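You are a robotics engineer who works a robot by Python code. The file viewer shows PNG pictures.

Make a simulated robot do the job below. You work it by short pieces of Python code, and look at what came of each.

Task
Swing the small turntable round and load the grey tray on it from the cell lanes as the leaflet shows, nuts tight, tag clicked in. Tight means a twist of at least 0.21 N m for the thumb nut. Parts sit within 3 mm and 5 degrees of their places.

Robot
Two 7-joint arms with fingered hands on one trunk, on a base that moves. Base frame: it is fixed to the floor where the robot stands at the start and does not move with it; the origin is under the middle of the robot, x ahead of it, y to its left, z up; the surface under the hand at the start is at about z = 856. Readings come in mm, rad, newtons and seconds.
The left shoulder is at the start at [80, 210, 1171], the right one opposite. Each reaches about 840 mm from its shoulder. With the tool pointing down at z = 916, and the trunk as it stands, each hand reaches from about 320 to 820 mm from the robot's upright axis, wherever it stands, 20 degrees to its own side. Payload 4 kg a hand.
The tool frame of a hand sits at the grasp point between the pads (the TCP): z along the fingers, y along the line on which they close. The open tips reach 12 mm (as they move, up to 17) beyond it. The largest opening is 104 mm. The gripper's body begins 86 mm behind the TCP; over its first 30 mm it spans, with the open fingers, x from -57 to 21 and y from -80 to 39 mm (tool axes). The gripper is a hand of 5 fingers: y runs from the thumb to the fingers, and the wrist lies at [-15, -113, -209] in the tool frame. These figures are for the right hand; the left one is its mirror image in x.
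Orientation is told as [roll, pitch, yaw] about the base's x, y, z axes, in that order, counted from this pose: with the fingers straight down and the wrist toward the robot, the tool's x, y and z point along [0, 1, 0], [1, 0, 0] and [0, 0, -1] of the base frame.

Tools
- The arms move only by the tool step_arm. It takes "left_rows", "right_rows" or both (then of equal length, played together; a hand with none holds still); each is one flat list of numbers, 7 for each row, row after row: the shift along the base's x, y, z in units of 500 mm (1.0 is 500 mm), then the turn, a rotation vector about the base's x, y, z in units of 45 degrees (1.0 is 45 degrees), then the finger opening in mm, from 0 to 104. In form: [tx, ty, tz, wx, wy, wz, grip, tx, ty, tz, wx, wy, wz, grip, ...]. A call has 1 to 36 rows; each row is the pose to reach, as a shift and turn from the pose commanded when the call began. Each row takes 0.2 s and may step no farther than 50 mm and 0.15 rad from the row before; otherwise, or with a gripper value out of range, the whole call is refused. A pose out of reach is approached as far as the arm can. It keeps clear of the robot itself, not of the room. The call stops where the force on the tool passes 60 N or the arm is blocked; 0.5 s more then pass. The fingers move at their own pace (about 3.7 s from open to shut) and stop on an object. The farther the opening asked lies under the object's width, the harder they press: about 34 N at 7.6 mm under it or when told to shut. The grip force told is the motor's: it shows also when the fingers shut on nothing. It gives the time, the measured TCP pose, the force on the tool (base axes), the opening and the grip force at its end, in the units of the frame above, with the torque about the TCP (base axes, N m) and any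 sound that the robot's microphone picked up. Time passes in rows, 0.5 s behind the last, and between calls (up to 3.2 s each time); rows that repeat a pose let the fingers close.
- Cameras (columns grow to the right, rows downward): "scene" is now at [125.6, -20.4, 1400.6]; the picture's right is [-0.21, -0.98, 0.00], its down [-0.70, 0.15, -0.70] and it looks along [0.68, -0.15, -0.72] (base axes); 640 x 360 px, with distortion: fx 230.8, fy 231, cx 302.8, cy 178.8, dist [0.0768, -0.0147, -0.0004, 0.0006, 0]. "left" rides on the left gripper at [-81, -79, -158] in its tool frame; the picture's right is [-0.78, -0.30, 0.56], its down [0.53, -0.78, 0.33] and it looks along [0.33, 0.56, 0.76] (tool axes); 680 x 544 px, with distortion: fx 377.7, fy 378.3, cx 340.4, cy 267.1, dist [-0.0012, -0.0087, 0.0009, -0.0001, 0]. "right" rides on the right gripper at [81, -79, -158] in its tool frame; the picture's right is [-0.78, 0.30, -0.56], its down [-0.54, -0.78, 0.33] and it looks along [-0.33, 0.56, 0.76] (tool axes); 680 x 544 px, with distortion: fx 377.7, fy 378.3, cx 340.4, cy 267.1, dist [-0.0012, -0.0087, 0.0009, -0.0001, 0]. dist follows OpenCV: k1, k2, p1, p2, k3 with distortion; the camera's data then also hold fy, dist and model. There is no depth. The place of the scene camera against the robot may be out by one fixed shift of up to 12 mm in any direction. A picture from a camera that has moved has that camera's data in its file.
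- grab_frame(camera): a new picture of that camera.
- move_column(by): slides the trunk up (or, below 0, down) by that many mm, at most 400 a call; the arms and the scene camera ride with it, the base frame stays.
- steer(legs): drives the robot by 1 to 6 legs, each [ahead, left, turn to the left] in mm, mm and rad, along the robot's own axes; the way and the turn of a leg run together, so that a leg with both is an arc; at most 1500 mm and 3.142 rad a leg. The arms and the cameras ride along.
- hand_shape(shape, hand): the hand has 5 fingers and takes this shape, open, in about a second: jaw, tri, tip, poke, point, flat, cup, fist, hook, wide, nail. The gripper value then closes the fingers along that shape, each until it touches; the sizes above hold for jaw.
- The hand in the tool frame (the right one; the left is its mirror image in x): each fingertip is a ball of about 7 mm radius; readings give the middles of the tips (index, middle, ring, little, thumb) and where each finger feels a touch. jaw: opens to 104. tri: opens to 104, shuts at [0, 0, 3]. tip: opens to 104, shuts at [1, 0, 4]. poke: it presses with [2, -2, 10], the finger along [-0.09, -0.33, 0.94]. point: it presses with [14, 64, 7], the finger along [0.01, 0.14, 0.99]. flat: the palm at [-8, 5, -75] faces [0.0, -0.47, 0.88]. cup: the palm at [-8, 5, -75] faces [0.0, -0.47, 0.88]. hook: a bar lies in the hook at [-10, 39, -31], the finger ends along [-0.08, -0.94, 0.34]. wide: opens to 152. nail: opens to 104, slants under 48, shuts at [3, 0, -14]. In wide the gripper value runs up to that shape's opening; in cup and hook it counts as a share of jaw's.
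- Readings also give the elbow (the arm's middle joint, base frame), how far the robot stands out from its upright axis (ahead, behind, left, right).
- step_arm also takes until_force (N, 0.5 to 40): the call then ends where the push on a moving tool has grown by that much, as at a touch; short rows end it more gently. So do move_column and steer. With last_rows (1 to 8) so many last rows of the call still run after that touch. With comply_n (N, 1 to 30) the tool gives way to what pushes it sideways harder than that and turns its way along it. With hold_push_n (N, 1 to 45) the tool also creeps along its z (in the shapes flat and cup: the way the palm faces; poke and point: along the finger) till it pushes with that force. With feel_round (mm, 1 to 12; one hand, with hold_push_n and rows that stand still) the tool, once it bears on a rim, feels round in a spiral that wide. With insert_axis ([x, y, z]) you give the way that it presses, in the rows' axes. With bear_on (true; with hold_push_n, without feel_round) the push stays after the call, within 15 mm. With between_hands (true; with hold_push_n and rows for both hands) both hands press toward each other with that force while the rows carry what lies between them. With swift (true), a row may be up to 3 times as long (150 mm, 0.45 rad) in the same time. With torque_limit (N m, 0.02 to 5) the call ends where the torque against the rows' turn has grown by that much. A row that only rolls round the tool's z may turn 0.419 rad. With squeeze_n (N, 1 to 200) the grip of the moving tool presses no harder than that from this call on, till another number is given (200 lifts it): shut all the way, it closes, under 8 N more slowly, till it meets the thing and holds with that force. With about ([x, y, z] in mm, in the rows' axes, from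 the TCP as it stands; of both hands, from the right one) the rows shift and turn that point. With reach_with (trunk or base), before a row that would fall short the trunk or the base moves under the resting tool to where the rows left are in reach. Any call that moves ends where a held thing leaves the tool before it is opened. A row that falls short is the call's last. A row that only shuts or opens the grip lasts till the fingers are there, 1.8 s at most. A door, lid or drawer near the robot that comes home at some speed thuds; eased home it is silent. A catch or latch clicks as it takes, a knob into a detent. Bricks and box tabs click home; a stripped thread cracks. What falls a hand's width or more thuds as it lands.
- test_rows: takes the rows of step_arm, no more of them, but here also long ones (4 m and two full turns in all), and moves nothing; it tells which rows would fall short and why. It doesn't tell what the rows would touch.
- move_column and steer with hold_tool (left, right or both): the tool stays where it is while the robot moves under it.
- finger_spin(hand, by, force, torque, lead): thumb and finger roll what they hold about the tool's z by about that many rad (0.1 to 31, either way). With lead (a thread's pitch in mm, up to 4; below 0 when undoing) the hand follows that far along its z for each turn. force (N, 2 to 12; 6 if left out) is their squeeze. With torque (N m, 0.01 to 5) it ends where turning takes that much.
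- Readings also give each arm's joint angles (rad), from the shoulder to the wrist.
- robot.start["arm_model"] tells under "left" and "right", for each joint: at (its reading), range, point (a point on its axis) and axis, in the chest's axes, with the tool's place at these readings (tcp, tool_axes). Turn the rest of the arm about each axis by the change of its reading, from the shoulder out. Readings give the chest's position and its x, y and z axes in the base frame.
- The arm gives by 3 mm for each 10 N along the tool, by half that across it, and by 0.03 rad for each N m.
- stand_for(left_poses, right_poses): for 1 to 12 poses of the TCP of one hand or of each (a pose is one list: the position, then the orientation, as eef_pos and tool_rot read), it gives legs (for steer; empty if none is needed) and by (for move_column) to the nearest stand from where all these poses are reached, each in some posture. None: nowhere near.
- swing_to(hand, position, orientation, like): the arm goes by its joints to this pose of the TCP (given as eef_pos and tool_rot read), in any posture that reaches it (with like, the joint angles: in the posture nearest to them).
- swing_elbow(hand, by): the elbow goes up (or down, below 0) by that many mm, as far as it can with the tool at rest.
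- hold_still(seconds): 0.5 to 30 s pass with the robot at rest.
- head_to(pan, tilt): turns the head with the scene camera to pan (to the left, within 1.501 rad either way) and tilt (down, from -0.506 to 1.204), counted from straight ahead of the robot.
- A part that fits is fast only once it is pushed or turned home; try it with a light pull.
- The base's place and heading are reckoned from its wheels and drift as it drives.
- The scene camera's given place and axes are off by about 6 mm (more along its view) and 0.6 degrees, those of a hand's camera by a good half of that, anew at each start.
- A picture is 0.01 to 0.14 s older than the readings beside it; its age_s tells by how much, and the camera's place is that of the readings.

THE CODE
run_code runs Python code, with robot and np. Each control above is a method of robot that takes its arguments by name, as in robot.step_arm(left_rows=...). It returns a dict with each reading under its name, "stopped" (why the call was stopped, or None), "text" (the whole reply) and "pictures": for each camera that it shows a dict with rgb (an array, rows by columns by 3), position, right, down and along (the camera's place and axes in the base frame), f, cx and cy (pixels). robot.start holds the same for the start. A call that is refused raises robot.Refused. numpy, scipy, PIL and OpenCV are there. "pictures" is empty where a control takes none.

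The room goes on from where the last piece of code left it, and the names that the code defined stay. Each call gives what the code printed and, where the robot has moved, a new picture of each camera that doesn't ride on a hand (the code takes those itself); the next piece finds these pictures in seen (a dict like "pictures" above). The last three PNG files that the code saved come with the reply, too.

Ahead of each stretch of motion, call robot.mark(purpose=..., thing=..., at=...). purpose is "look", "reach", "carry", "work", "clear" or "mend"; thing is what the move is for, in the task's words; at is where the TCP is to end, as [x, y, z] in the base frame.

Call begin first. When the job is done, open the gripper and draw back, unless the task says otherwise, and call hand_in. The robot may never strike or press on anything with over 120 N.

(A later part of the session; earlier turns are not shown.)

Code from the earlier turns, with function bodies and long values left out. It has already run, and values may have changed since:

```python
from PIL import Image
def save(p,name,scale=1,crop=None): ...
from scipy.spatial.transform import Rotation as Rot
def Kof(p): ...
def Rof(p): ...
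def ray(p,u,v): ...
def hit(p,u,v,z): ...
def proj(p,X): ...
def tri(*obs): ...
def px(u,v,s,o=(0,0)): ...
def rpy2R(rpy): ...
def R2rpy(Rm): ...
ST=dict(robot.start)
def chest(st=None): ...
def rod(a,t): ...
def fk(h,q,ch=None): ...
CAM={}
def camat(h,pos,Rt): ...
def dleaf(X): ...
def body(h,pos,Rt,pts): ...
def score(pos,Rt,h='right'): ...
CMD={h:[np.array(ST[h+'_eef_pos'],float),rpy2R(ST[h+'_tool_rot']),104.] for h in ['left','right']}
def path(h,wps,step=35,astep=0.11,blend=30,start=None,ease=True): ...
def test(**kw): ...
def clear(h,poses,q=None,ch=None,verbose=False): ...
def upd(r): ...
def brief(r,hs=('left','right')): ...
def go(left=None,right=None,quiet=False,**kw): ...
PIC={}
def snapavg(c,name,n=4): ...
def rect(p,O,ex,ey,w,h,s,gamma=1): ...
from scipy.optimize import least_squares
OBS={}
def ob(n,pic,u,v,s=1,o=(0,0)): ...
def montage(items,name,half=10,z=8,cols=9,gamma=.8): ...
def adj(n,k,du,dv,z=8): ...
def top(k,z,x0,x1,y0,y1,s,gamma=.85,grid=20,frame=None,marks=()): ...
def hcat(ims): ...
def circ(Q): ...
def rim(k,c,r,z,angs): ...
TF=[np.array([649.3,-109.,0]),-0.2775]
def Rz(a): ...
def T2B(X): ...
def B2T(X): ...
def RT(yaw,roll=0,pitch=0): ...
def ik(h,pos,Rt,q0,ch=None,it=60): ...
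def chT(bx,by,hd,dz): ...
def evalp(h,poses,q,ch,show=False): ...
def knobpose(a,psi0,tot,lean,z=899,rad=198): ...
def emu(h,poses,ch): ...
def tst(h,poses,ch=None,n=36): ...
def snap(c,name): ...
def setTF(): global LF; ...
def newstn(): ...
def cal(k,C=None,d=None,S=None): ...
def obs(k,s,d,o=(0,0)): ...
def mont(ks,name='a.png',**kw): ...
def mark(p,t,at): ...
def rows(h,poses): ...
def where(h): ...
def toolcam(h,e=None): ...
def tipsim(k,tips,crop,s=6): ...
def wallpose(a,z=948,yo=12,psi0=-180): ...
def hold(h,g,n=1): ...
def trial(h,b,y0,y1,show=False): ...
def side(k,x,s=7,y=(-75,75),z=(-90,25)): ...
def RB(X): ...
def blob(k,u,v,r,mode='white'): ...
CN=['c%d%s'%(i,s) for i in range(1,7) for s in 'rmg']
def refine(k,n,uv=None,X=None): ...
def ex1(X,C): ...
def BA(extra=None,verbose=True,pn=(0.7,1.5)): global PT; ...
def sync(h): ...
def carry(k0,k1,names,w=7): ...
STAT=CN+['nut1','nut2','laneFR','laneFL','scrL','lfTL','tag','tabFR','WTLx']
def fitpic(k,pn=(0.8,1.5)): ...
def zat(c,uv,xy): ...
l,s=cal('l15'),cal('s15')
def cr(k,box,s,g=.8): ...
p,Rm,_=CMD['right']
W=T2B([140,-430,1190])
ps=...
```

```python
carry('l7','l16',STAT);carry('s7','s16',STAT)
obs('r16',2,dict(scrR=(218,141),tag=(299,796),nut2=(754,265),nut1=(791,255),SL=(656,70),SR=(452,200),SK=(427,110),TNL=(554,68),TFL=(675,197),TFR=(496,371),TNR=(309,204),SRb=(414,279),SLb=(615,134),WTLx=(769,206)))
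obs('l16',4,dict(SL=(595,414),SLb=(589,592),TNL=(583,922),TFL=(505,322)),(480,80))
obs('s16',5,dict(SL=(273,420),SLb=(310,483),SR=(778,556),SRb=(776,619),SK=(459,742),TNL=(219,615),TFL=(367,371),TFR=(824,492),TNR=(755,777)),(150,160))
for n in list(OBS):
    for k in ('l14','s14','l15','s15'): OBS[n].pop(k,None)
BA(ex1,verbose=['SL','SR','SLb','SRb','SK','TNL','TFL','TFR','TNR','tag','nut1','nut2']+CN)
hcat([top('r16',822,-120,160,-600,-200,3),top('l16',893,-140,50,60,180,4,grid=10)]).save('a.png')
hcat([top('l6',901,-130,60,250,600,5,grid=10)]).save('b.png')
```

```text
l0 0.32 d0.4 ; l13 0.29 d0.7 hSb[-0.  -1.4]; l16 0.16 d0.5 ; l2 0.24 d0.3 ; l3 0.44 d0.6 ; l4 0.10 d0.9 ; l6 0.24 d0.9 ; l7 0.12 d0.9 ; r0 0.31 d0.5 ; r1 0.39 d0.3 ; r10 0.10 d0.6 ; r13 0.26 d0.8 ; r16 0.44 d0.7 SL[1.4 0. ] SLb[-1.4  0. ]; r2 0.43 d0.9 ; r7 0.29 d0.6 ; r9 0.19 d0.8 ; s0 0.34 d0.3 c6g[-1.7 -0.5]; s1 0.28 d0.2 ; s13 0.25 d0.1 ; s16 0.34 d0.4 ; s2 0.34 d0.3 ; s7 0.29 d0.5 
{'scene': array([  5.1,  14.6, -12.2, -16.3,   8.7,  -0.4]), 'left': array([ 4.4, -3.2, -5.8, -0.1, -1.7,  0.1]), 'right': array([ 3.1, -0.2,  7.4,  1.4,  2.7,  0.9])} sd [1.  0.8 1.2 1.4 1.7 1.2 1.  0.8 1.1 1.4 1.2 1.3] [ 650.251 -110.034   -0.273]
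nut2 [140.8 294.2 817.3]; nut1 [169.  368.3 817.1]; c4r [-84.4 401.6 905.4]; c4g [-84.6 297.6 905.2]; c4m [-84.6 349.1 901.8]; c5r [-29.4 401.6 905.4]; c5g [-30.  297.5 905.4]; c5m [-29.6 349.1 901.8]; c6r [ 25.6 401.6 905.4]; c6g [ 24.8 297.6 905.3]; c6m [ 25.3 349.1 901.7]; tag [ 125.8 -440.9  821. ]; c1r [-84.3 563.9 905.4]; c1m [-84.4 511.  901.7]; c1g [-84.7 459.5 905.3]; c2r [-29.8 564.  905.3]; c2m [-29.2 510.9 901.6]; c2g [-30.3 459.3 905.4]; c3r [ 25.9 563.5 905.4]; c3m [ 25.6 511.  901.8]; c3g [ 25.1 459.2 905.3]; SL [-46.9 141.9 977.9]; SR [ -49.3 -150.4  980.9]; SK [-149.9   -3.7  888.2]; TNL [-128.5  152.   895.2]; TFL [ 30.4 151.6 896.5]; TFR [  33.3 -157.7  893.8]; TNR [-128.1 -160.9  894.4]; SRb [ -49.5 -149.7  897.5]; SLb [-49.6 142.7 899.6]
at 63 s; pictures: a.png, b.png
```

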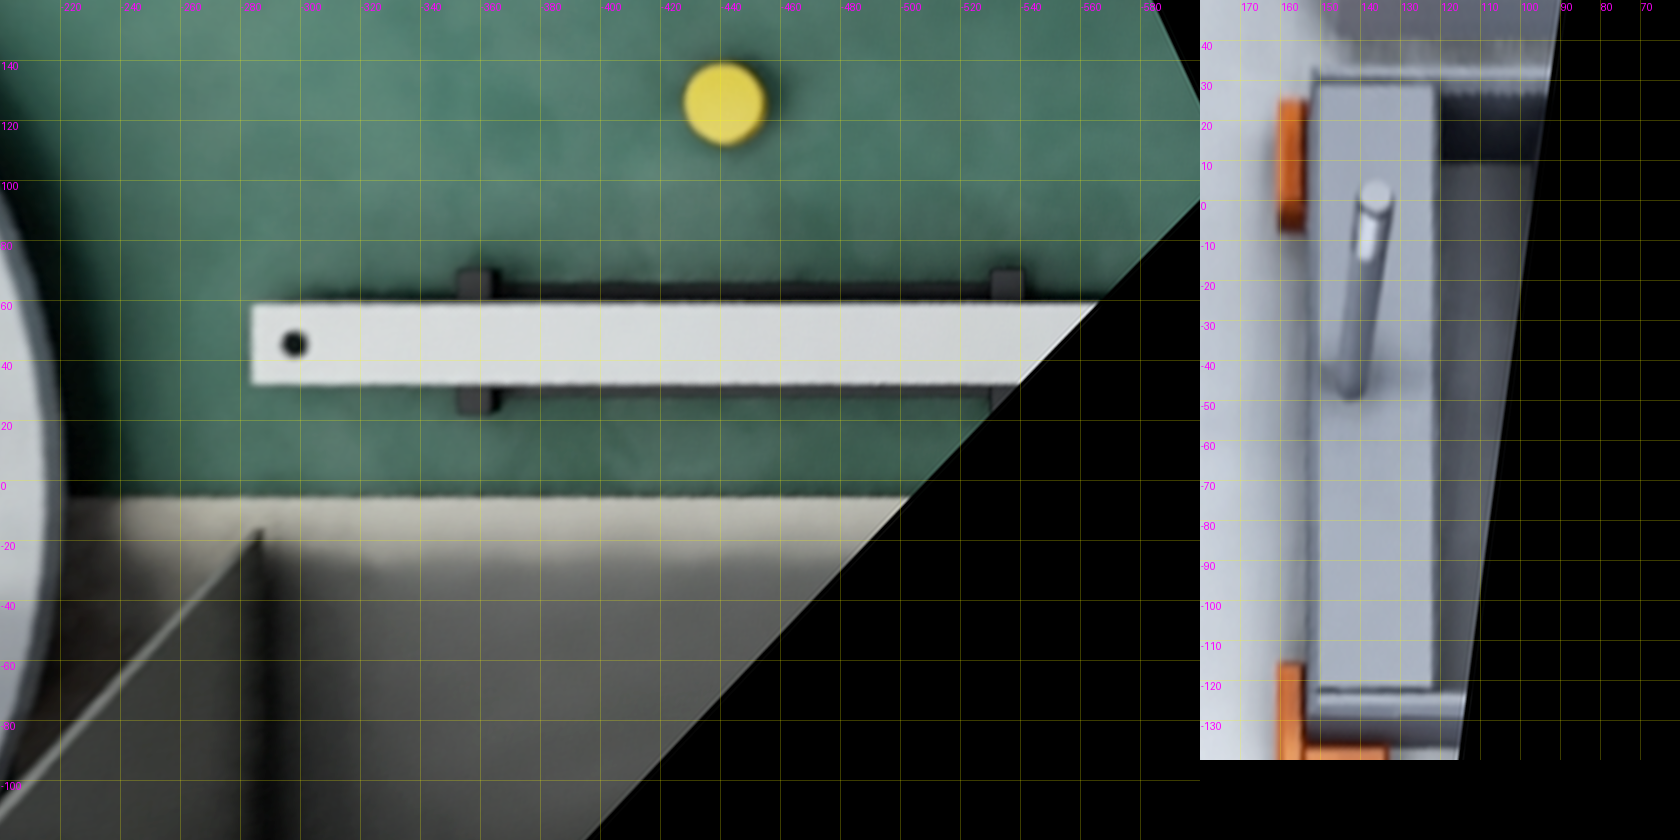

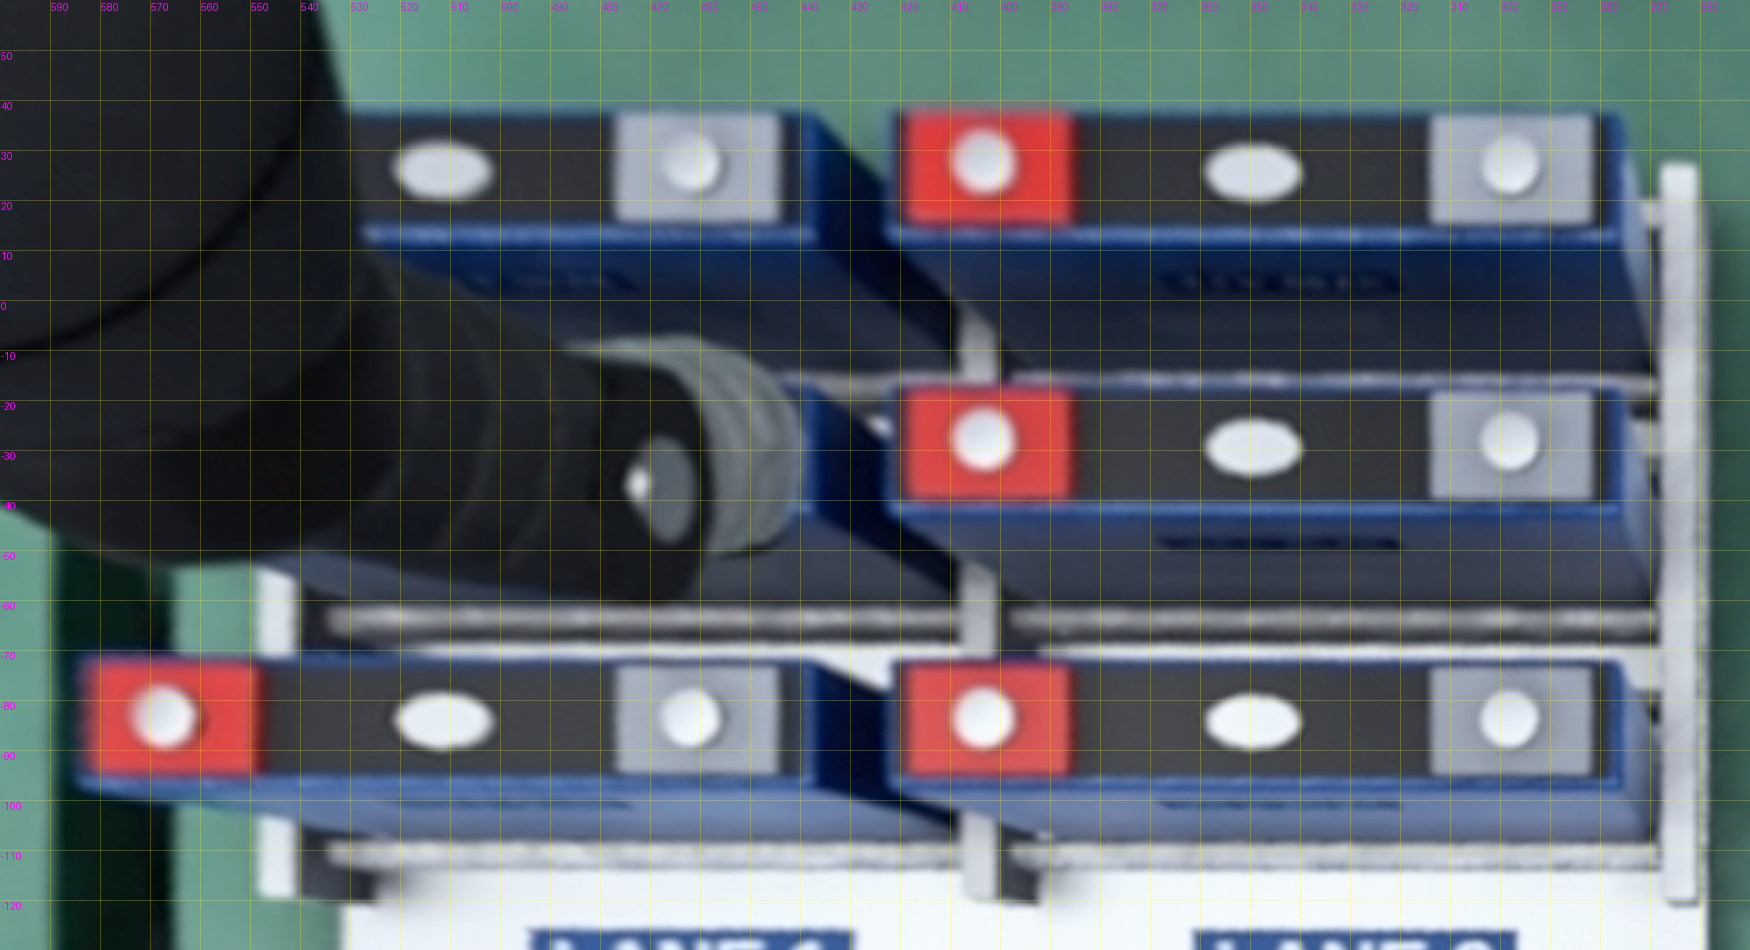

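```python
LFT=np.array([[-52,-192,1067],[-54,-612,1067],[-205,-614,805],[-205,-193,805.]]);setTF()
def body(h,pos,Rt,pts):
    sg=1 if h=='right' else -1
    B=[(pts[1]+(pts[3]-pts[1])*s,58-12*s) for s in np.linspace(0,1,12)]+[(pts[3]+(pts[5]-pts[3])*s,44-4*s) for s in np.linspace(0,1,12)]
    for c,r in [((-15,-92,-181),38),((-15,-70,-153),38),((-15,-50,-128),40),((-15,-30,-105),42),((-17,10,-80),42),((-17,25,-45),40),((-15,25,-10),30),((0,-55,-95),27),((0,-42,-60),20),((0,-35,-25),14),((0,-25,2),9),((81,-79,-158),30),((45,-72,-155),15)]:
        B.append((pos+Rt@(np.array(c)*[sg,1,1]),r))
    return np.array([b[0] for b in B]),np.array([b[1] for b in B])
CELL={1:(-84.5,511.4),2:(-29.7,511.4),3:(25.5,511.4),4:(-84.5,349.4),5:(-29.7,349.4),6:(25.3,349.4)}
NC=np.array([-48.6,-4.]);SLOT={i:NC+[0,(3.5-i)*44.5] for i in range(1,7)}
def cellseq(st,c,s,y0,y1,roll=0,d=3):
    a=np.r_[CELL[c],901.3-d];b=np.r_[SLOT[s],952.6-d];ys=np.degrees(R2rpy(Rz(-TF[1])@st[1])[2])
    return path('left',[((st[0]+T2B(a+[0,0,120]))/2,RT((ys+y0)/2)),(T2B(a+[0,0,50]),RT(y0,roll)),(T2B(a),),(T2B(a+[0,0,150]),),(T2B((a+b)/2+[0,0,170]),RT((y0+y1)/2,roll)),(T2B(b+[0,0,130]),RT(y1,roll)),(T2B(b),),(T2B(b+[0,0,80]),)],start=st,step=110,astep=.4,blend=0,ease=False)
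def station(b,full=False):
    ch=chT(*b);c0,cR=chest();M=ch[1]@Rz(ST['robot x, y, heading'][2]).T;print(b)
    st=[ch[0]+M@(CMD['left'][0]-c0),M@CMD['left'][1],44];st0=st;q=ST['left_joint angles']
    for a in [(1,2,0,90),(4,1,180,-90),(2,3,0,-90),(3,4,0,-90),(5,6,0,90,30,17),(6,5,0,90)]:
        ps=cellseq(st,*a);c,e,m,q=evalp('left',ps,q,ch);st=ps[-1];print('  ',a,np.round([c,e,m],2),q.round(2),tst('left',cellseq(st0,*a),ch)[:130] if full else '')
    ps=path('left',[(T2B([169,368,950]),RT(20)),(T2B([169,368,800]),)],start=st0,step=80,astep=.3);c,e,m,q=evalp('left',ps,ST['left_joint angles'],ch);print('   nut',np.round([c,e,m],2),tst('left',ps,ch)[:130] if full else '')
    st=[ch[0]+M@(CMD['right'][0]-c0),M@CMD['right'][1],44]
    ps=path('right',[(T2B([70,-445,1100]),RT(170)),(T2B([47,-445,822]),RT(180)),(T2B([70,-440,1110]),),(T2B([-49,-4,1110]),),(T2B([-49,-4,965]),)],start=st,step=80,astep=.3,blend=0);c,e,m,q=evalp('right',ps,ST['right_joint angles'],ch);print('   bar',np.round([c,e,m],2),tst('right',ps,ch)[:130] if full else '')
for b in [(-385,-140,0,180),(-360,-140,0,180),(-360,-140,0,240),(-360,-110,10,200)]: station(b)
```

```text
(-385, -140, 0, 180)
   (1, 2, 0, 90) [138.45   0.     0.01] [-1.59  0.61  1.46  2.01 -1.33 -1.81  1.19] 
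   (4, 1, 180, -90) [113.08   0.02   0.  ] [-0.44  1.36  1.84  1.83 -1.22 -2.01 -3.  ] 
   (2, 3, 0, -90) [146.52   0.     0.02] [-0.65  1.64  2.09  1.97 -1.28 -1.7  -2.93] 
   (3, 4, 0, -90) [102.42   0.     0.12] [-0.81  1.67  2.12  1.99 -1.21 -1.64 -2.82] 
   (5, 6, 0, 90, 30, 17) [21.7   0.    0.19] [-1.17  1.63  2.27  1.17  0.62  1.57 -1.43] 
   (6, 5, 0, 90) [39.36  0.    0.  ] [-1.57  1.67  2.09  1.71  0.8   1.1  -1.32] 
   nut [383.51   0.     0.29] 
   bar [32.03  0.    0.  ] 
(-360, -140, 0, 180)
   (1, 2, 0, 90) [140.21   0.     0.02] [ 1.4  -0.54 -1.61  2.08 -1.29 -1.89  1.23] 
   (4, 1, 180, -90) [150.5    0.73   0.  ] [-1.51 -0.82  1.63  1.92  1.5  -1.7  -1.27] 
   (2, 3, 0, -90) [146.52   0.     0.08] [-1.67 -0.66  1.59  2.05  1.31 -1.66 -1.03] 
   (3, 4, 0, -90) [102.42   0.03   0.  ] [-1.84 -0.87  1.44  2.08  1.37 -1.36 -0.83] 
   (5, 6, 0, 90, 30, 17) [21.7   0.    0.02] [-1.4   1.3   1.75  1.27 -1.99 -1.84  1.47] 
   (6, 5, 0, 90) [39.36  0.    0.02] [-1.81  0.88  1.44  1.78 -1.57 -1.86  1.55] 
   nut [375.49   0.     0.28] 
   bar [32.03  0.    0.08] 
(-360, -140, 0, 240)
   (1, 2, 0, 90) [144.18   0.     0.04] [ 1.24 -0.59 -1.32  1.97 -1.23 -1.67  1.37] 
   (4, 1, 180, -90) [167.45   0.07   0.  ] [-1.42 -0.52  1.63  1.82  1.2  -1.82 -1.48] 
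   (2, 3, 0, -90) [146.52   0.     0.23] [-1.46 -0.41  1.44  1.94  1.07 -1.71 -1.27] 
   (3, 4, 0, -90) [102.42   0.     0.09] [-1.53 -0.32  1.4   1.97  0.96 -1.69 -1.18] 
   (5, 6, 0, 90, 30, 17) [21.7  0.   0. ] [-1.38  1.12  1.7   1.15 -1.79 -1.84  1.54] 
   (6, 5, 0, 90) [39.36  0.    0.03] [-1.79  1.18  1.87  1.68 -1.79 -1.38  1.71] 
   nut [385.48   0.     0.19] 
   bar [32.03  0.03  0.  ] 
(-360, -110, 10, 200)
   (1, 2, 0, 90) [144.     0.     0.09] [ 1.35 -0.65 -1.71  1.87 -1.35 -1.81  1.35] 
   (4, 1, 180, -90) [185.1    0.21   0.  ] [ 0.82  1.87 -2.42  1.84 -0.31  0.56  1.28] 
   (2, 3, 0, -90) [146.52   0.     0.15] [ 0.66  1.76 -2.29  1.92 -0.73  0.41  1.84] 
   (3, 4, 0, -90) [102.42   0.     0.18] [ 0.51  1.76 -2.28  1.92 -0.84  0.32  2.07] 
   (5, 6, 0, 90, 30, 17) [21.7  0.   0. ] [-0.51  1.47 -2.12  0.93  2.02 -1.86  2.6 ] 
   (6, 5, 0, 90) [39.36  0.08  0.  ] [-0.61  1.89 -2.57  1.48  2.16 -1.34  3.  ] 
   nut [422.66   0.     0.33] 
   bar [32.5   0.    0.06]
at 63 s; pictures: none, as the robot has not moved
```

```python
import time;t0=time.time()
for b in [(-385,-120,0,220),(-440,-80,0,180),(-470,-40,0,180)]: station(b,True)
print(time.time()-t0)
```

```text
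(-385, -120, 0, 220)
   (1, 2, 0, 90) [142.71   0.     0.03] [ 1.43 -0.51 -1.63  1.91 -1.21 -1.84  1.39] every row is in reach
   (4, 1, 180, -90) [174.52   0.62   0.  ] [-1.62 -0.57  1.74  1.82  1.25 -1.78 -1.35] every row is in reach
   (2, 3, 0, -90) [146.52   0.     0.  ] [-1.77 -0.57  1.57  1.91  1.19 -1.59 -1.09] every row is in reach
   (3, 4, 0, -90) [102.42   0.1    0.  ] [-1.87 -0.53  1.54  1.94  1.11 -1.52 -0.98] every row is in reach
   (5, 6, 0, 90, 30, 17) [21.7   0.    0.03] [-1.29  1.21  1.72  1.03 -1.89 -1.86  1.59] left hand would fall short: row 9, 10 (row 9: joint 2, 6 at its end (1 is at the shoulder); short by 15.0 mm and 0.052 rad; anothe
   (6, 5, 0, 90) [39.36  0.    0.04] [-1.71  0.81  1.38  1.59 -1.45 -1.85  1.68] left hand would fall short: row 9, 10, 11 (row 9: joint 6, 7 at its end (1 is at the shoulder); short by 69.0 mm and 0.262 rad; an
   nut [404.66   0.     0.29] every row is in reach
   bar [32.03  0.21  0.  ] right hand would fall short: row 10, 11 (row 10: joint 7 at its end (1 is at the shoulder); short by 43.0 mm and 0.017 rad; anothe
(-440, -80, 0, 180)
   (1, 2, 0, 90) [142.71   0.     0.03] [ 1.7  -0.9  -1.73  1.72 -1.56 -1.66  1.32] every row is in reach
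   (4, 1, 180, -90) [177.6    0.37   0.  ] [-0.56  1.53  1.96  1.74 -1.24 -1.81 -2.8 ] every row is in reach
   (2, 3, 0, -90) [146.52   0.     0.23] [-0.78  1.67  2.1   1.79 -1.23 -1.6  -2.65] every row is in reach
   (3, 4, 0, -90) [102.42   0.     0.32] [-0.9   1.69  2.11  1.78 -1.17 -1.54 -2.54] every row is in reach
   (5, 6, 0, 90, 30, 17) [21.7   0.    0.15] [-0.98  1.52  2.29  0.66  0.6   1.82 -1.27] every row is in reach
   (6, 5, 0, 90) [39.36  0.    0.  ] [-1.45  1.56  1.98  1.36  0.82  1.32 -1.25] every row is in reach
   nut [423.7    0.     0.32] every row is in reach
   bar [22.43  0.98  0.  ] right hand would fall short: row 8, 9, 10, 11, 12, 13 (row 8: joint 7 at its end (1 is at the shoulder); short by 20.0 mm and 0.01
(-470, -40, 0, 180)
   (1, 2, 0, 90) [143.02   0.     0.  ] [-1.3   0.83  1.14  1.53 -1.44 -1.83  1.44] every row is in reach
   (4, 1, 180, -90) [205.77   0.     0.  ] [-0.67  1.48  1.9   1.66 -1.12 -1.82 -2.61] left hand would fall short: row 7, 8, 9, 10, 11, 12 (row 7: joint 6, 7 at its end (1 is at the shoulder); short by 16.0 mm and 0.1
   (2, 3, 0, -90) [146.52   0.     0.24] [-0.87  1.61  2.02  1.67 -1.13 -1.61 -2.46] every row is in reach
   (3, 4, 0, -90) [102.42   0.     0.34] [-0.97  1.62  2.04  1.64 -1.1  -1.54 -2.35] every row is in reach
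   (5, 6, 0, 90, 30, 17) [21.7  0.1  0. ] [-0.75  1.32  2.57  0.03  0.37  2.01 -1.05] left hand would fall short: row 9, 10, 11 (row 9: joint 3, 5, 6 at its end (1 is at the shoulder); short by 12.0 mm and 0.035 rad;
   (6, 5, 0, 90) [39.36  0.09  0.  ] [-1.24  1.71  2.29  1.1   0.43  1.32 -0.98] every row is in reach
   nut [440.56   0.     0.25] every row is in reach
   bar [29.48  0.67  0.  ] right hand would fall short: row 6, 7, 8, 9, 10, 11, 12, 13, 14, 15 (row 6: joint 3, 6, 7 at its end (1 is at the shoulder); short
11.862277746200562
at 63 s; pictures: scene
```

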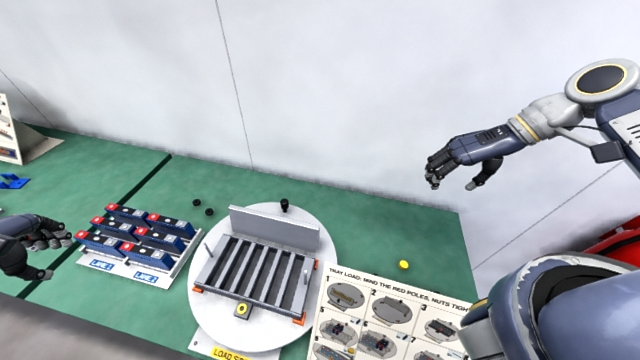

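```python
for b in [(-385,-95,15,180),(-400,-100,12,180)]: station(b,True)
x,y,a=ST['robot x, y, heading'];print(B2T([x,y,0]),np.degrees(a-TF[1]))
```

```text
(-385, -95, 15, 180)
   (1, 2, 0, 90) [140.48   0.     0.03] [ 1.48 -0.79 -1.86  1.72 -1.45 -1.78  1.33] every row is in reach
   (4, 1, 180, -90) [187.76   0.32   0.  ] [ 0.69  1.82 -2.27  1.73 -0.46  0.67  1.5 ] every row is in reach
   (2, 3, 0, -90) [146.52   0.     0.18] [ 0.5   1.76 -2.19  1.79 -0.7   0.52  1.9 ] every row is in reach
   (3, 4, 0, -90) [102.42   0.     0.22] [ 0.36  1.75 -2.18  1.78 -0.79  0.46  2.08] every row is in reach
   (5, 6, 0, 90, 30, 17) [21.7  0.   0. ] [-0.73  1.52 -2.28  0.66  2.16 -1.92  2.4 ] every row is in reach
   (6, 5, 0, 90) [39.36  0.    0.  ] [-0.62  1.83 -2.41  1.36  2.03 -1.5   3.  ] every row is in reach
   nut [438.85   0.     0.36] every row is in reach
   bar [32.08  0.01  0.  ] every row is in reach
(-400, -100, 12, 180)
   (1, 2, 0, 90) [140.63   0.     0.07] [ 1.55 -0.78 -1.86  1.72 -1.45 -1.77  1.31] every row is in reach
   (4, 1, 180, -90) [185.4    0.13   0.  ] [ 0.74  1.83 -2.28  1.71 -0.43  0.69  1.47] every row is in reach
   (2, 3, 0, -90) [146.52   0.     0.17] [ 0.56  1.76 -2.19  1.77 -0.69  0.55  1.87] every row is in reach
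   (3, 4, 0, -90) [102.42   0.     0.23] [ 0.43  1.75 -2.18  1.77 -0.77  0.48  2.04] every row is in reach
   (5, 6, 0, 90, 30, 17) [21.7  0.   0. ] [-0.65  1.52 -2.28  0.67  2.14 -1.92  2.39] every row is in reach
   (6, 5, 0, 90) [39.36  0.    0.  ] [-0.54  1.83 -2.4   1.37  2.   -1.5   3.  ] every row is in reach
   nut [431.85   0.     0.29] every row is in reach
   bar [32.28  0.02  0.  ] right hand would fall short: row 9 (row 9: joint 7 at its end (1 is at the shoulder); short by 3.0 mm and 0.0 rad; another posture
[-381.022 -236.77     0.   ] 28.07554711227661
at 63 s; pictures: scene
```

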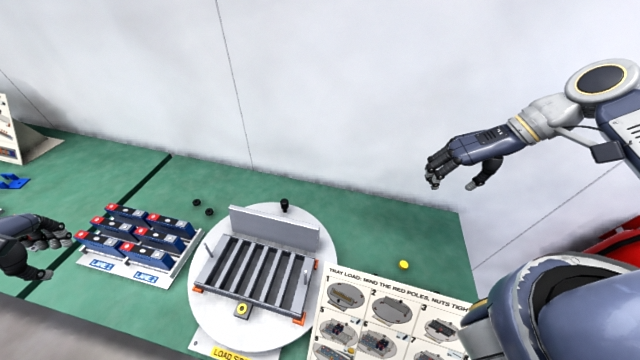

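```python
mark('reach','cell',T2B([*CELL[4],898]))
r=robot.steer(legs=[[48,132,-0.228]]);upd(r);print(r['stopped'])
mark('look','grey tray and cell lanes',ST['left_eef_pos'])
r=robot.head_to(pan=0.15,tilt=1.15);upd(r);brief(r)
newstn()
for c,n in (('scene','s17'),('left','l17'),('right','r17')): snapavg(c,n,3)
save(PIC['s17'],'s.png',3);save(PIC['r17'],'r.png',2);save(PIC['l17'],'l.png',2)
```

```text
None
t: 66.5 | left_eef_pos: [659.2, 271.7, 1150.1] | left_tool_rot: [0.005, -0.004, -0.002] | left_wrist_force: [-0.3, 0.5, 1.4] | left_ft_torque: [0.0, -0.03, -0.01] | left_width: 43.8 | left_grip_force: 0.0 | left_shape: jaw | left_joint angles: [1.587, 0.97, -1.096, 2.079, 1.035, -1.58, 0.171] | left_elbow: [317.5, 354.7, 1169.2] | right_eef_pos: [619.5, -521.3, 1189.3] | right_tool_rot: [0.002, -0.002, 1.238] | right_wrist_force: [-0.4, -0.4, -0.4] | right_ft_torque: [0.0, -0.02, 0.02] | right_width: 56.3 | right_grip_force: 0.0 | right_shape: jaw | right_joint angles: [1.574, 1.491, -1.302, 1.45, 2.096, -1.676, -1.285] | right_elbow: [305.7, -601.1, 1319.5] | robot x, y, heading: [255.3, -96.6, -0.016] | chest position: [256.1, -95.6, 1349.7]
at 67 s; pictures: scene, s.png, r.png, l.png
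```

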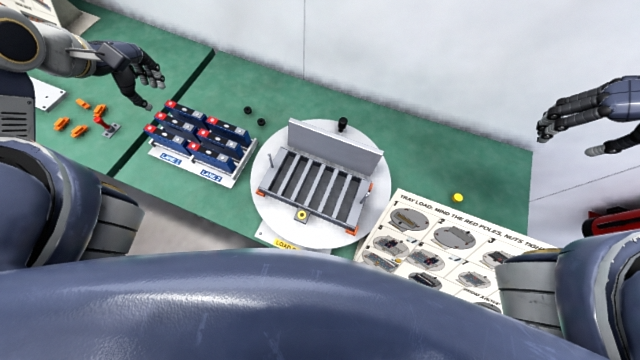

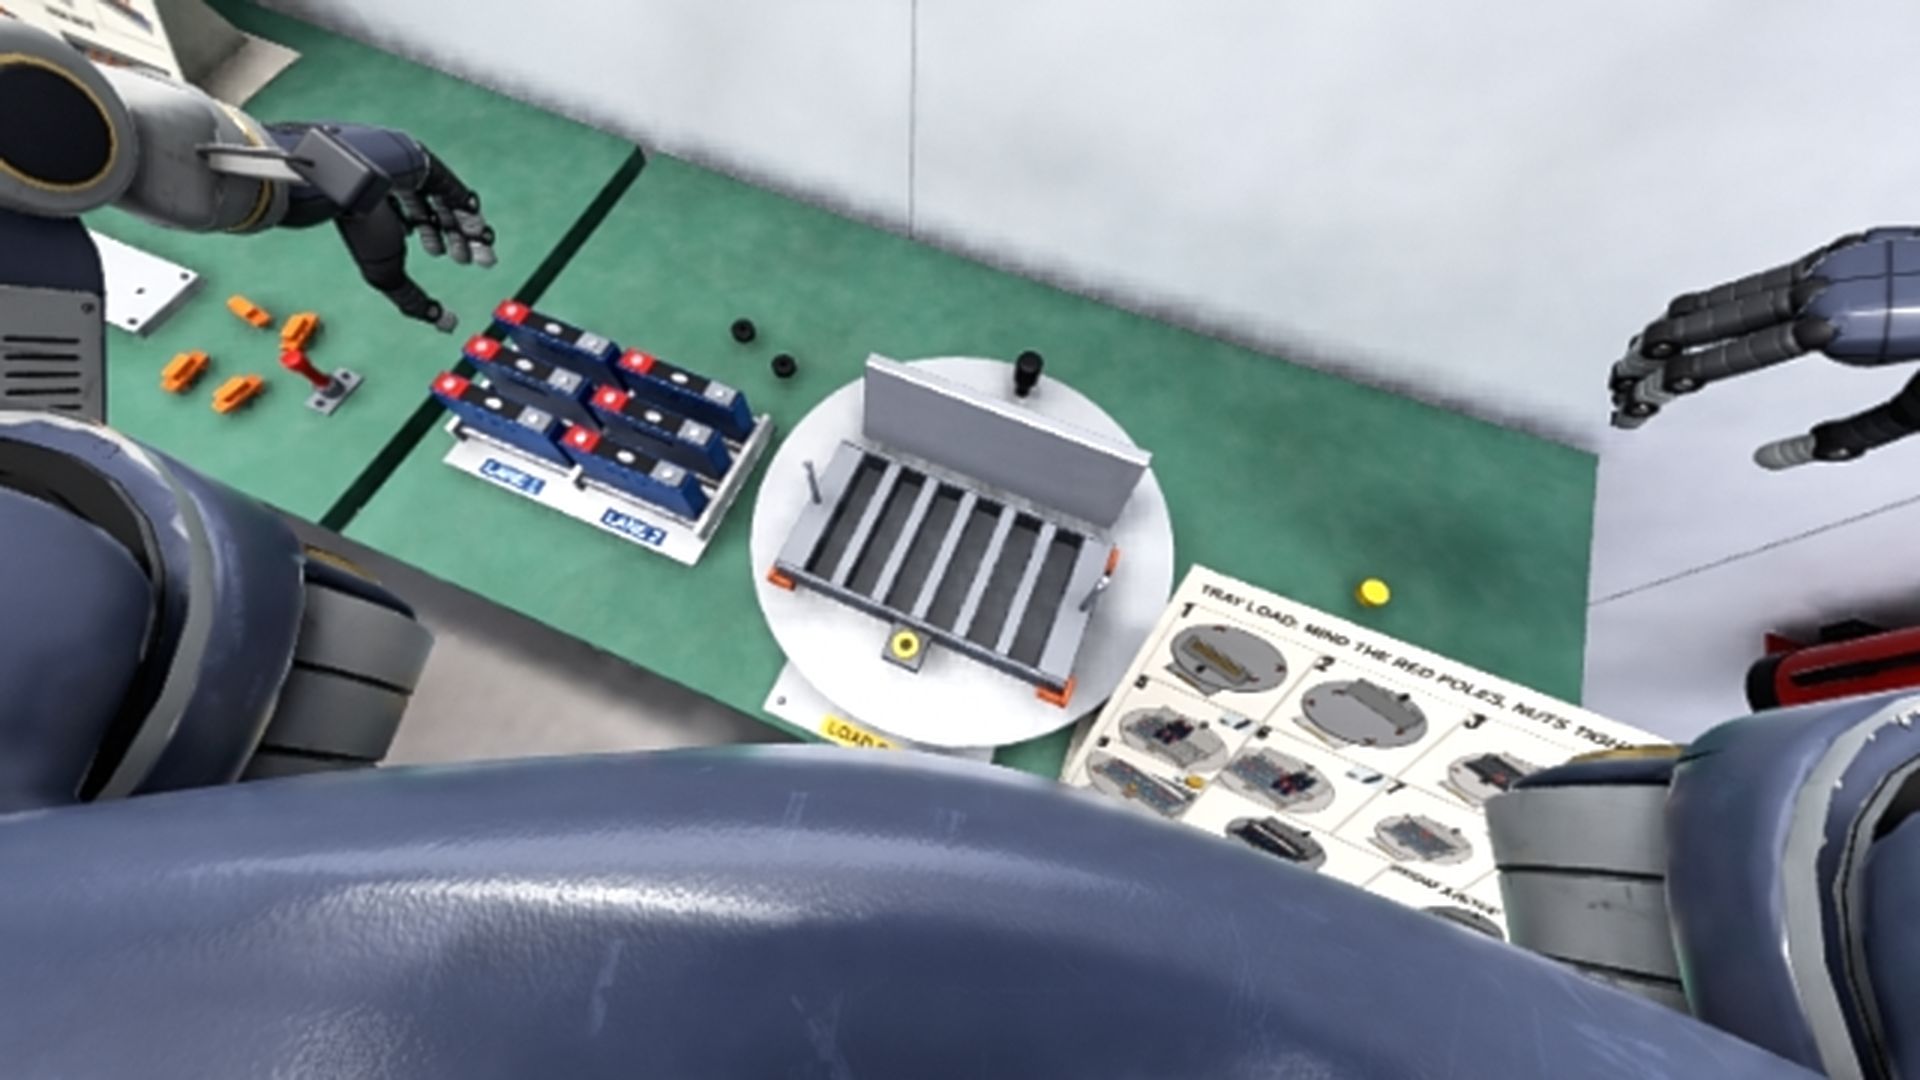

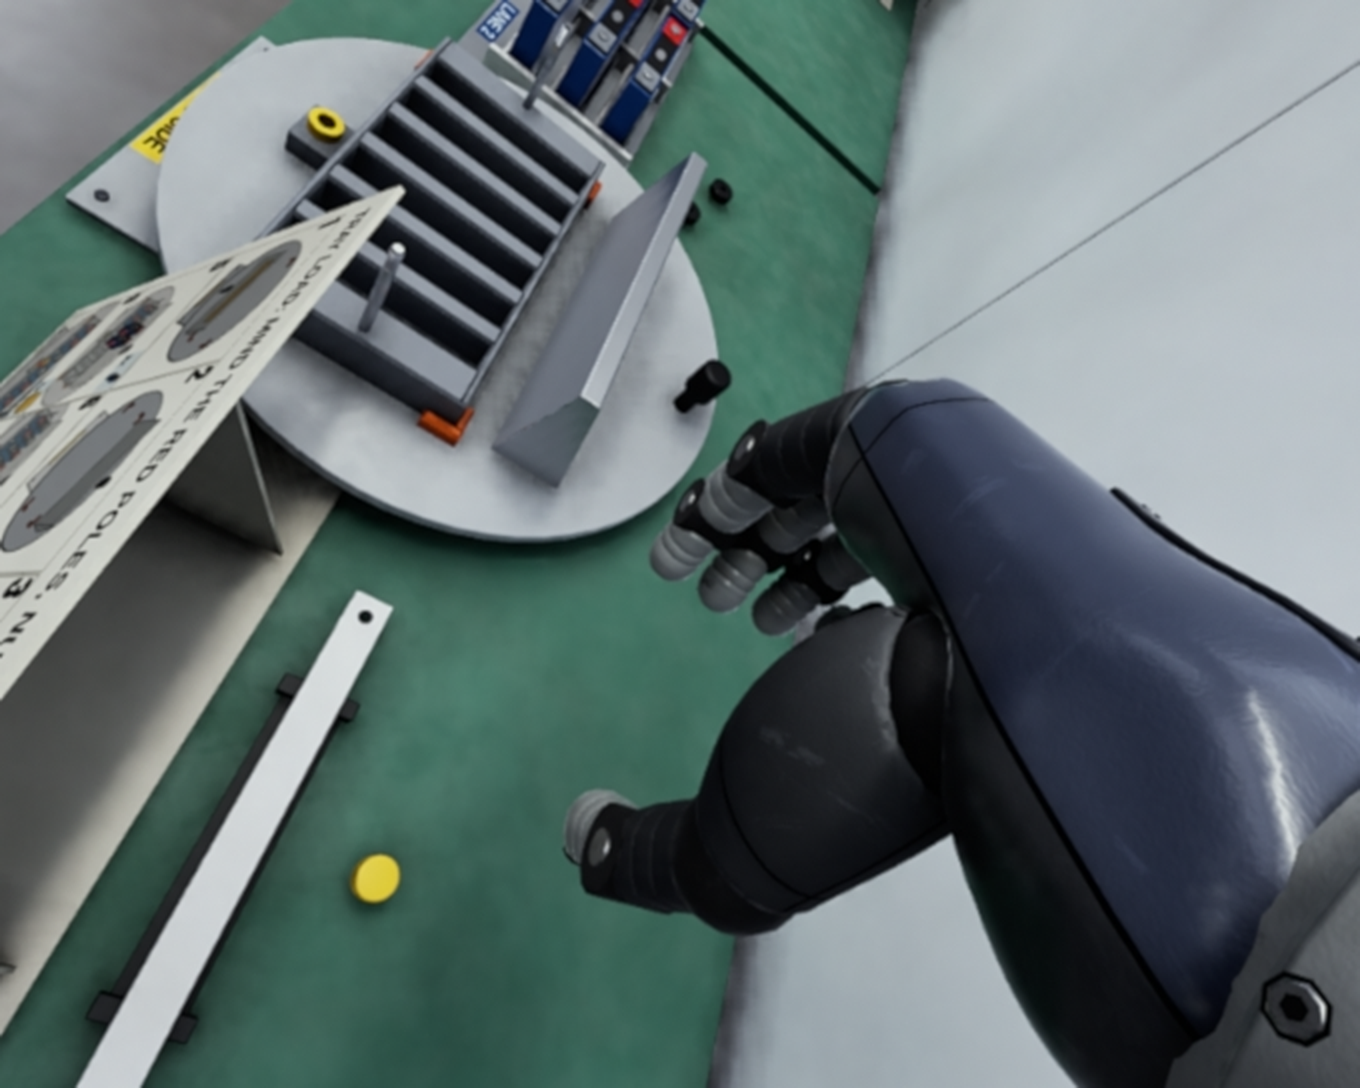

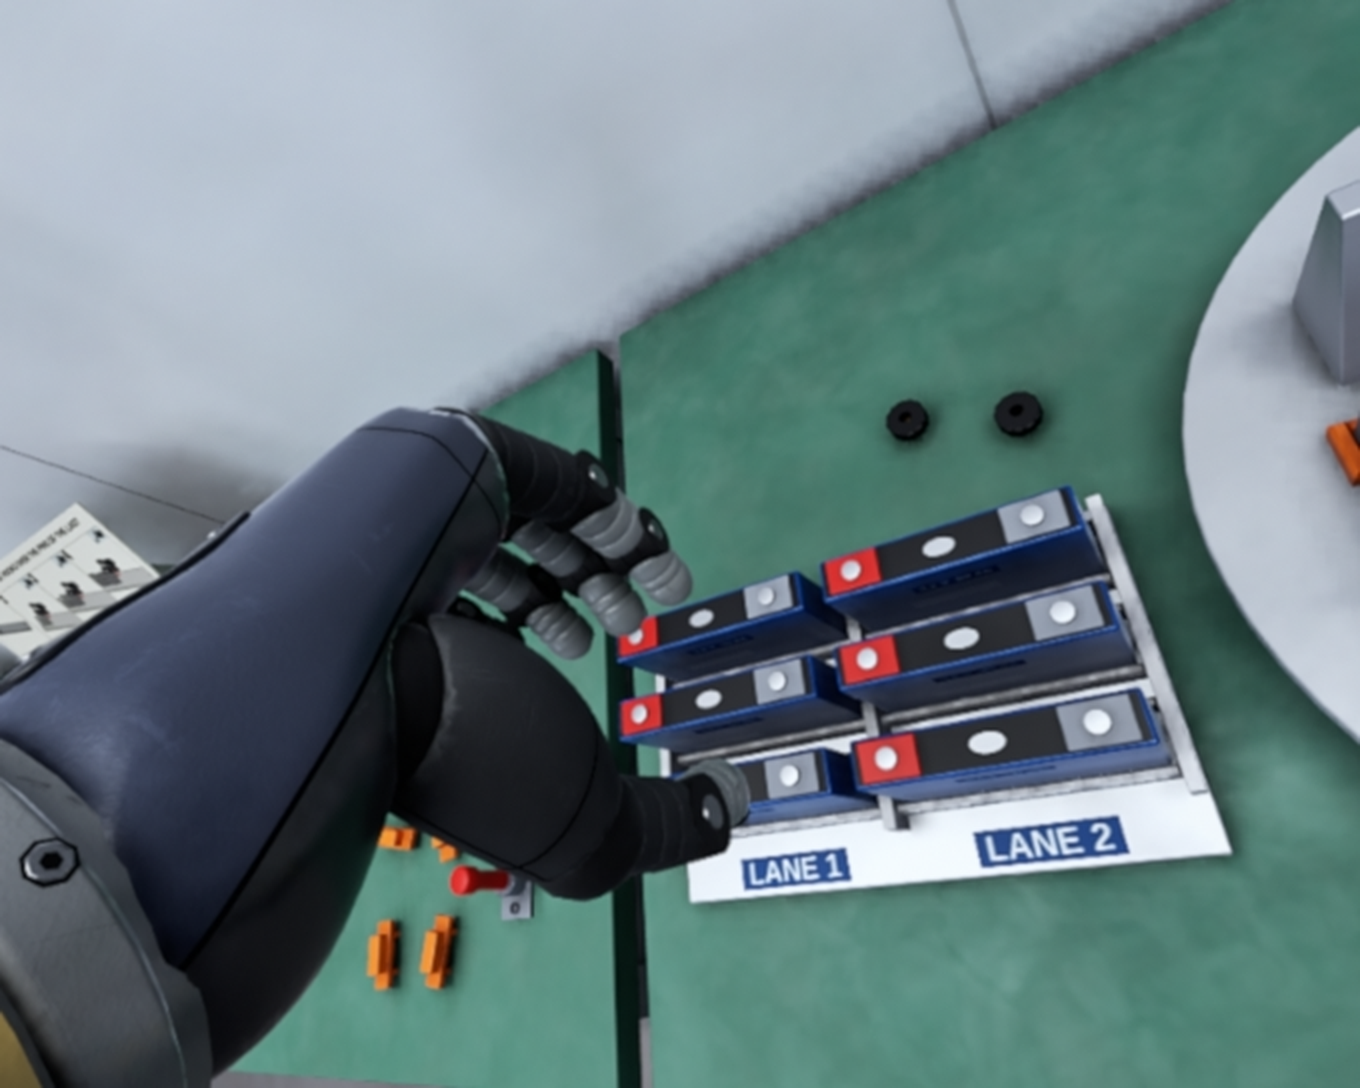

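```python
obs('l17',2,dict(c6r=(851,570),c6m=(938,546),c6g=(1032,515),c5r=(867,659),c5m=(961,638),c5g=(1062,611),c4r=(885,758),c4m=(987,742),c4g=(1097,721),c3m=(701,617),c3g=(767,595),c2r=(639,714),c2m=(708,699),c2g=(777,680),c1g=(789,775),nut1=(905,417),nut2=(1017,411),laneFR=(1232,853),laneFL=(691,902),WTLx=(1326,196)))
for n in CN:
    if 'l17' in OBS[n]:
        b=refine('l17',n,OBS[n]['l17'])
        if b and np.hypot(*(np.array(b)-OBS[n]['l17']))<1.2: OBS[n]['l17']=b
obs('r17',2,dict(scrR=(101,195),tag=(378,878),nut1=(722,189),SR=(398,249),SK=(327,121),lfTL=(404,188),barL=(365,616),TNL=(447,37),TFL=(605,165)));obs('r16',2,dict(barL=(354,545)))
BA(ex1,verbose=['SL','SR','SK','TNL','TFL','TFR','TNR','tag','nut1','nut2','barL','c4m','c1m','c6m','lfTL'])
S17={n:px(*uv,3) for n,uv in dict(c4m=(626,456),c5m=(654,416),c6m=(679,378),c1m=(493,404),c2m=(524,365),c3m=(553,328),nut1=(742,329),nut2=(783,365),SK=(905,643),tag=(1374,591),lfTL=(1194,564),scrL=(781,701),laneFR=(694,564),tabFR=(1598,455)).items()}
s=least_squares(lambda d:np.r_[(proj(cal('s17',d=d),[PT[n] for n in S17])-list(S17.values())).ravel()/.4,d/8],np.zeros(6));PIC['s17']['d']=s.x;print(s.x,np.abs(s.fun).max())
sync('left');sync('right')
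G=np.r_[CELL[4],897.5]-[0,2,0];SP=np.r_[SLOT[2],949]+[2,0,0]
ps=path('left',[(T2B(G+[0,0,90]),RT(0),42),(T2B(G+[0,0,28]),)],step=36)
car=path('left',[(T2B(G),),(T2B(G+[0,0,125]),),(T2B([-60,215,1095]),RT(55)),(T2B(SP+[0,0,140]),RT(90)),(T2B(SP),)],start=ps[-1],step=45,astep=.2)
print(tst('left',ps+car))
```

```text
l0 0.32 d0.4 ; l13 0.29 d0.7 hSb[-0.  -1.4]; l16 0.18 d0.6 ; l17 0.16 d0.7 ; l2 0.24 d0.3 ; l3 0.43 d0.7 ; l4 0.09 d0.8 ; l6 0.25 d0.8 ; l7 0.12 d0.9 ; r0 0.33 d0.5 ; r1 0.38 d0.3 ; r10 0.10 d0.6 ; r13 0.26 d0.8 ; r16 0.45 d0.9 SL[1.3 0.1] SLb[-1.4  0. ]; r17 0.20 d0.7 ; r2 0.40 d0.9 ; r7 0.32 d0.6 ; r9 0.19 d0.8 ; s0 0.35 d0.3 c6g[-1.7 -0.5]; s1 0.29 d0.2 ; s13 0.26 d0.1 ; s16 0.33 d0.4 ; s2 0.34 d0.3 ; s7 0.29 d0.5 
{'scene': array([  5.1,  14.7, -12.2, -16.2,   8.9,   0.1]), 'left': array([ 4.1, -3.2, -5.9,  0.3, -1.3,  0.2]), 'right': array([ 3.4, -0.3,  7.2,  0.5,  2.4,  1.5])} sd [1.  0.8 1.1 1.4 1.7 1.2 1.  0.7 1.1 1.3 1.1 1.2] [ 652.663 -110.257   -0.278]
lfTL [ -50.5 -193.3 1066.7]; nut2 [140.7 293.8 817.9]; nut1 [168.9 367.9 817.7]; c4m [-84.5 349.  902.1]; c6m [ 25.4 348.9 902. ]; tag [ 125.2 -440.4  821.6]; c1m [-84.2 510.8 902. ]; SL [-46.8 141.9 978.2]; SR [ -49.5 -150.3  981.3]; SK [-149.9   -3.7  888.6]; TNL [-128.5  152.   896. ]; TFL [ 31.2 151.5 895.8]; TFR [  33.1 -157.7  894.4]; TNR [-128.2 -160.8  895.1]; barL [  44.9 -297.   821.3]
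[-2.725 -0.696  2.621  1.254  1.875  2.025] 1.4444061975245859
every row is in reach
at 67 s; pictures: scene
```

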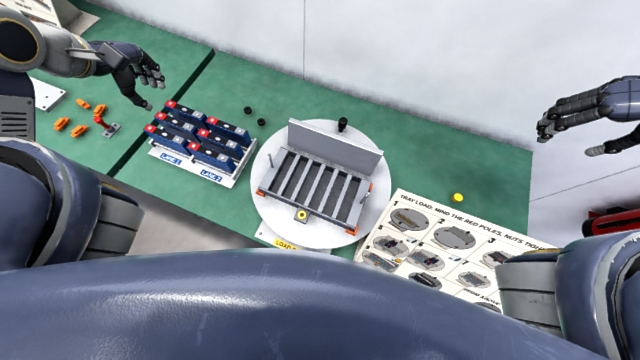

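```python
def avgmount():
    for h in ('left','right'):
        ks=[k for k in PIC if PIC[k]['cam']==h];o=np.array([PIC[k]['Rt'].T@(PIC[k]['position']-PIC[k]['tcp']) for k in ks]);ok=np.linalg.norm(o-np.median(o,0),axis=1)<3
        CAM[h]=(o[ok].mean(0),Rot.from_matrix([PIC[k]['Rt'].T@Rof(PIC[k]) for k,g in zip(ks,ok) if g]).mean().as_matrix())
avgmount();print(CAM['left'][0],CAM['right'][0])
def handT(k):
    c=cal(k);t=toolcam(PIC[k]['cam']);Rm=Rof(c)@Rof(t).T;return c['position']-Rm@t['position'],Rm
def vsync(k):
    h=PIC[k]['cam'];p,Rm=handT(k);CMD[h][0]=T2B(p);CMD[h][1]=Rz(TF[1])@Rm;print('seen hand at',p.round(1),np.degrees(R2rpy(Rm)).round(1))
def fitto(k,X,uv,pn=(0.8,1.5)):
    X=np.array(X);uv=np.array(uv)
    s=least_squares(lambda d:np.r_[(proj(cal(k,d=d),X)-uv).ravel()/.5,d/np.repeat(pn,3)],np.zeros(6),loss='soft_l1',f_scale=1.5);PIC[k]['d']=s.x;e=np.linalg.norm(proj(cal(k),X)-uv,axis=1);print(k,len(X),s.x.round(1),'res',e.round(1));return e
INLANE={1,2,3,4,5,6}
def locate(k):
    ns=[];U=[]
    for n in CN:
        if int(n[1]) not in INLANE: continue
        c=cal(k)
        if (PT[n]-c['position'])@c['along']<60: continue
        uv=proj(c,PT[n])[0]
        if not(20<uv[0]<660 and 20<uv[1]<524): continue
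        b=refine(k,n)
        if b and np.hypot(*(b-uv))<5: ns.append(n);U.append(b)
    if len(ns)<2: print('too few',ns);return
    e=fitto(k,[PT[n] for n in ns],U);ok=e<1.3
    if not ok.all() and ok.sum()>=2: fitto(k,[PT[n] for n,g in zip(ns,ok) if g],np.array(U)[ok])
    for n,b,g in zip(ns,U,ok):
        if g: OBS[n][k]=b
    print(ns)
mark('reach','cell',T2B(G))
r=go(left=ps,quiet=True);where('left');print(B2T(ST['left_elbow']),ST['left_joint angles'])
snapavg('left','l18',3);locate('l18');vsync('l18');save(PIC['l18'],'l.png',2)
```

```text
[ -81.324  -78.172 -157.996] [  81.209  -78.336 -159.022]
left T pos [-84.4 348.4 927.2] rpy [ 0.1  0.  -0. ] F [ 0.4 -0.2  0.5] Tq [ 0.   -0.01  0.01] w 42.5 gf 0.0 tips [[-6.0, 28.3, 3.4], [11.1, 27.8, 4.3], [28.0, 28.7, 0.4], [41.9, 31.1, -12.4], [-0.3, -28.8, 2.9]]
[-405.912  161.84  1054.3  ] [1.85, 0.188, -1.292, 1.733, 0.641, -1.318, -0.796]
l18 6 [ 0.1 -0.9  0.  -0.1 -0.2  0.3] res [0.4 0.3 0.9 0.5 0.5 0.5]
['c1m', 'c4m', 'c4g', 'c5g', 'c6m', 'c6g']
seen hand at [-83.6 348.6 926.8] [ 0.1 -0.1 -0. ]
at 69 s; pictures: scene, l.png
```

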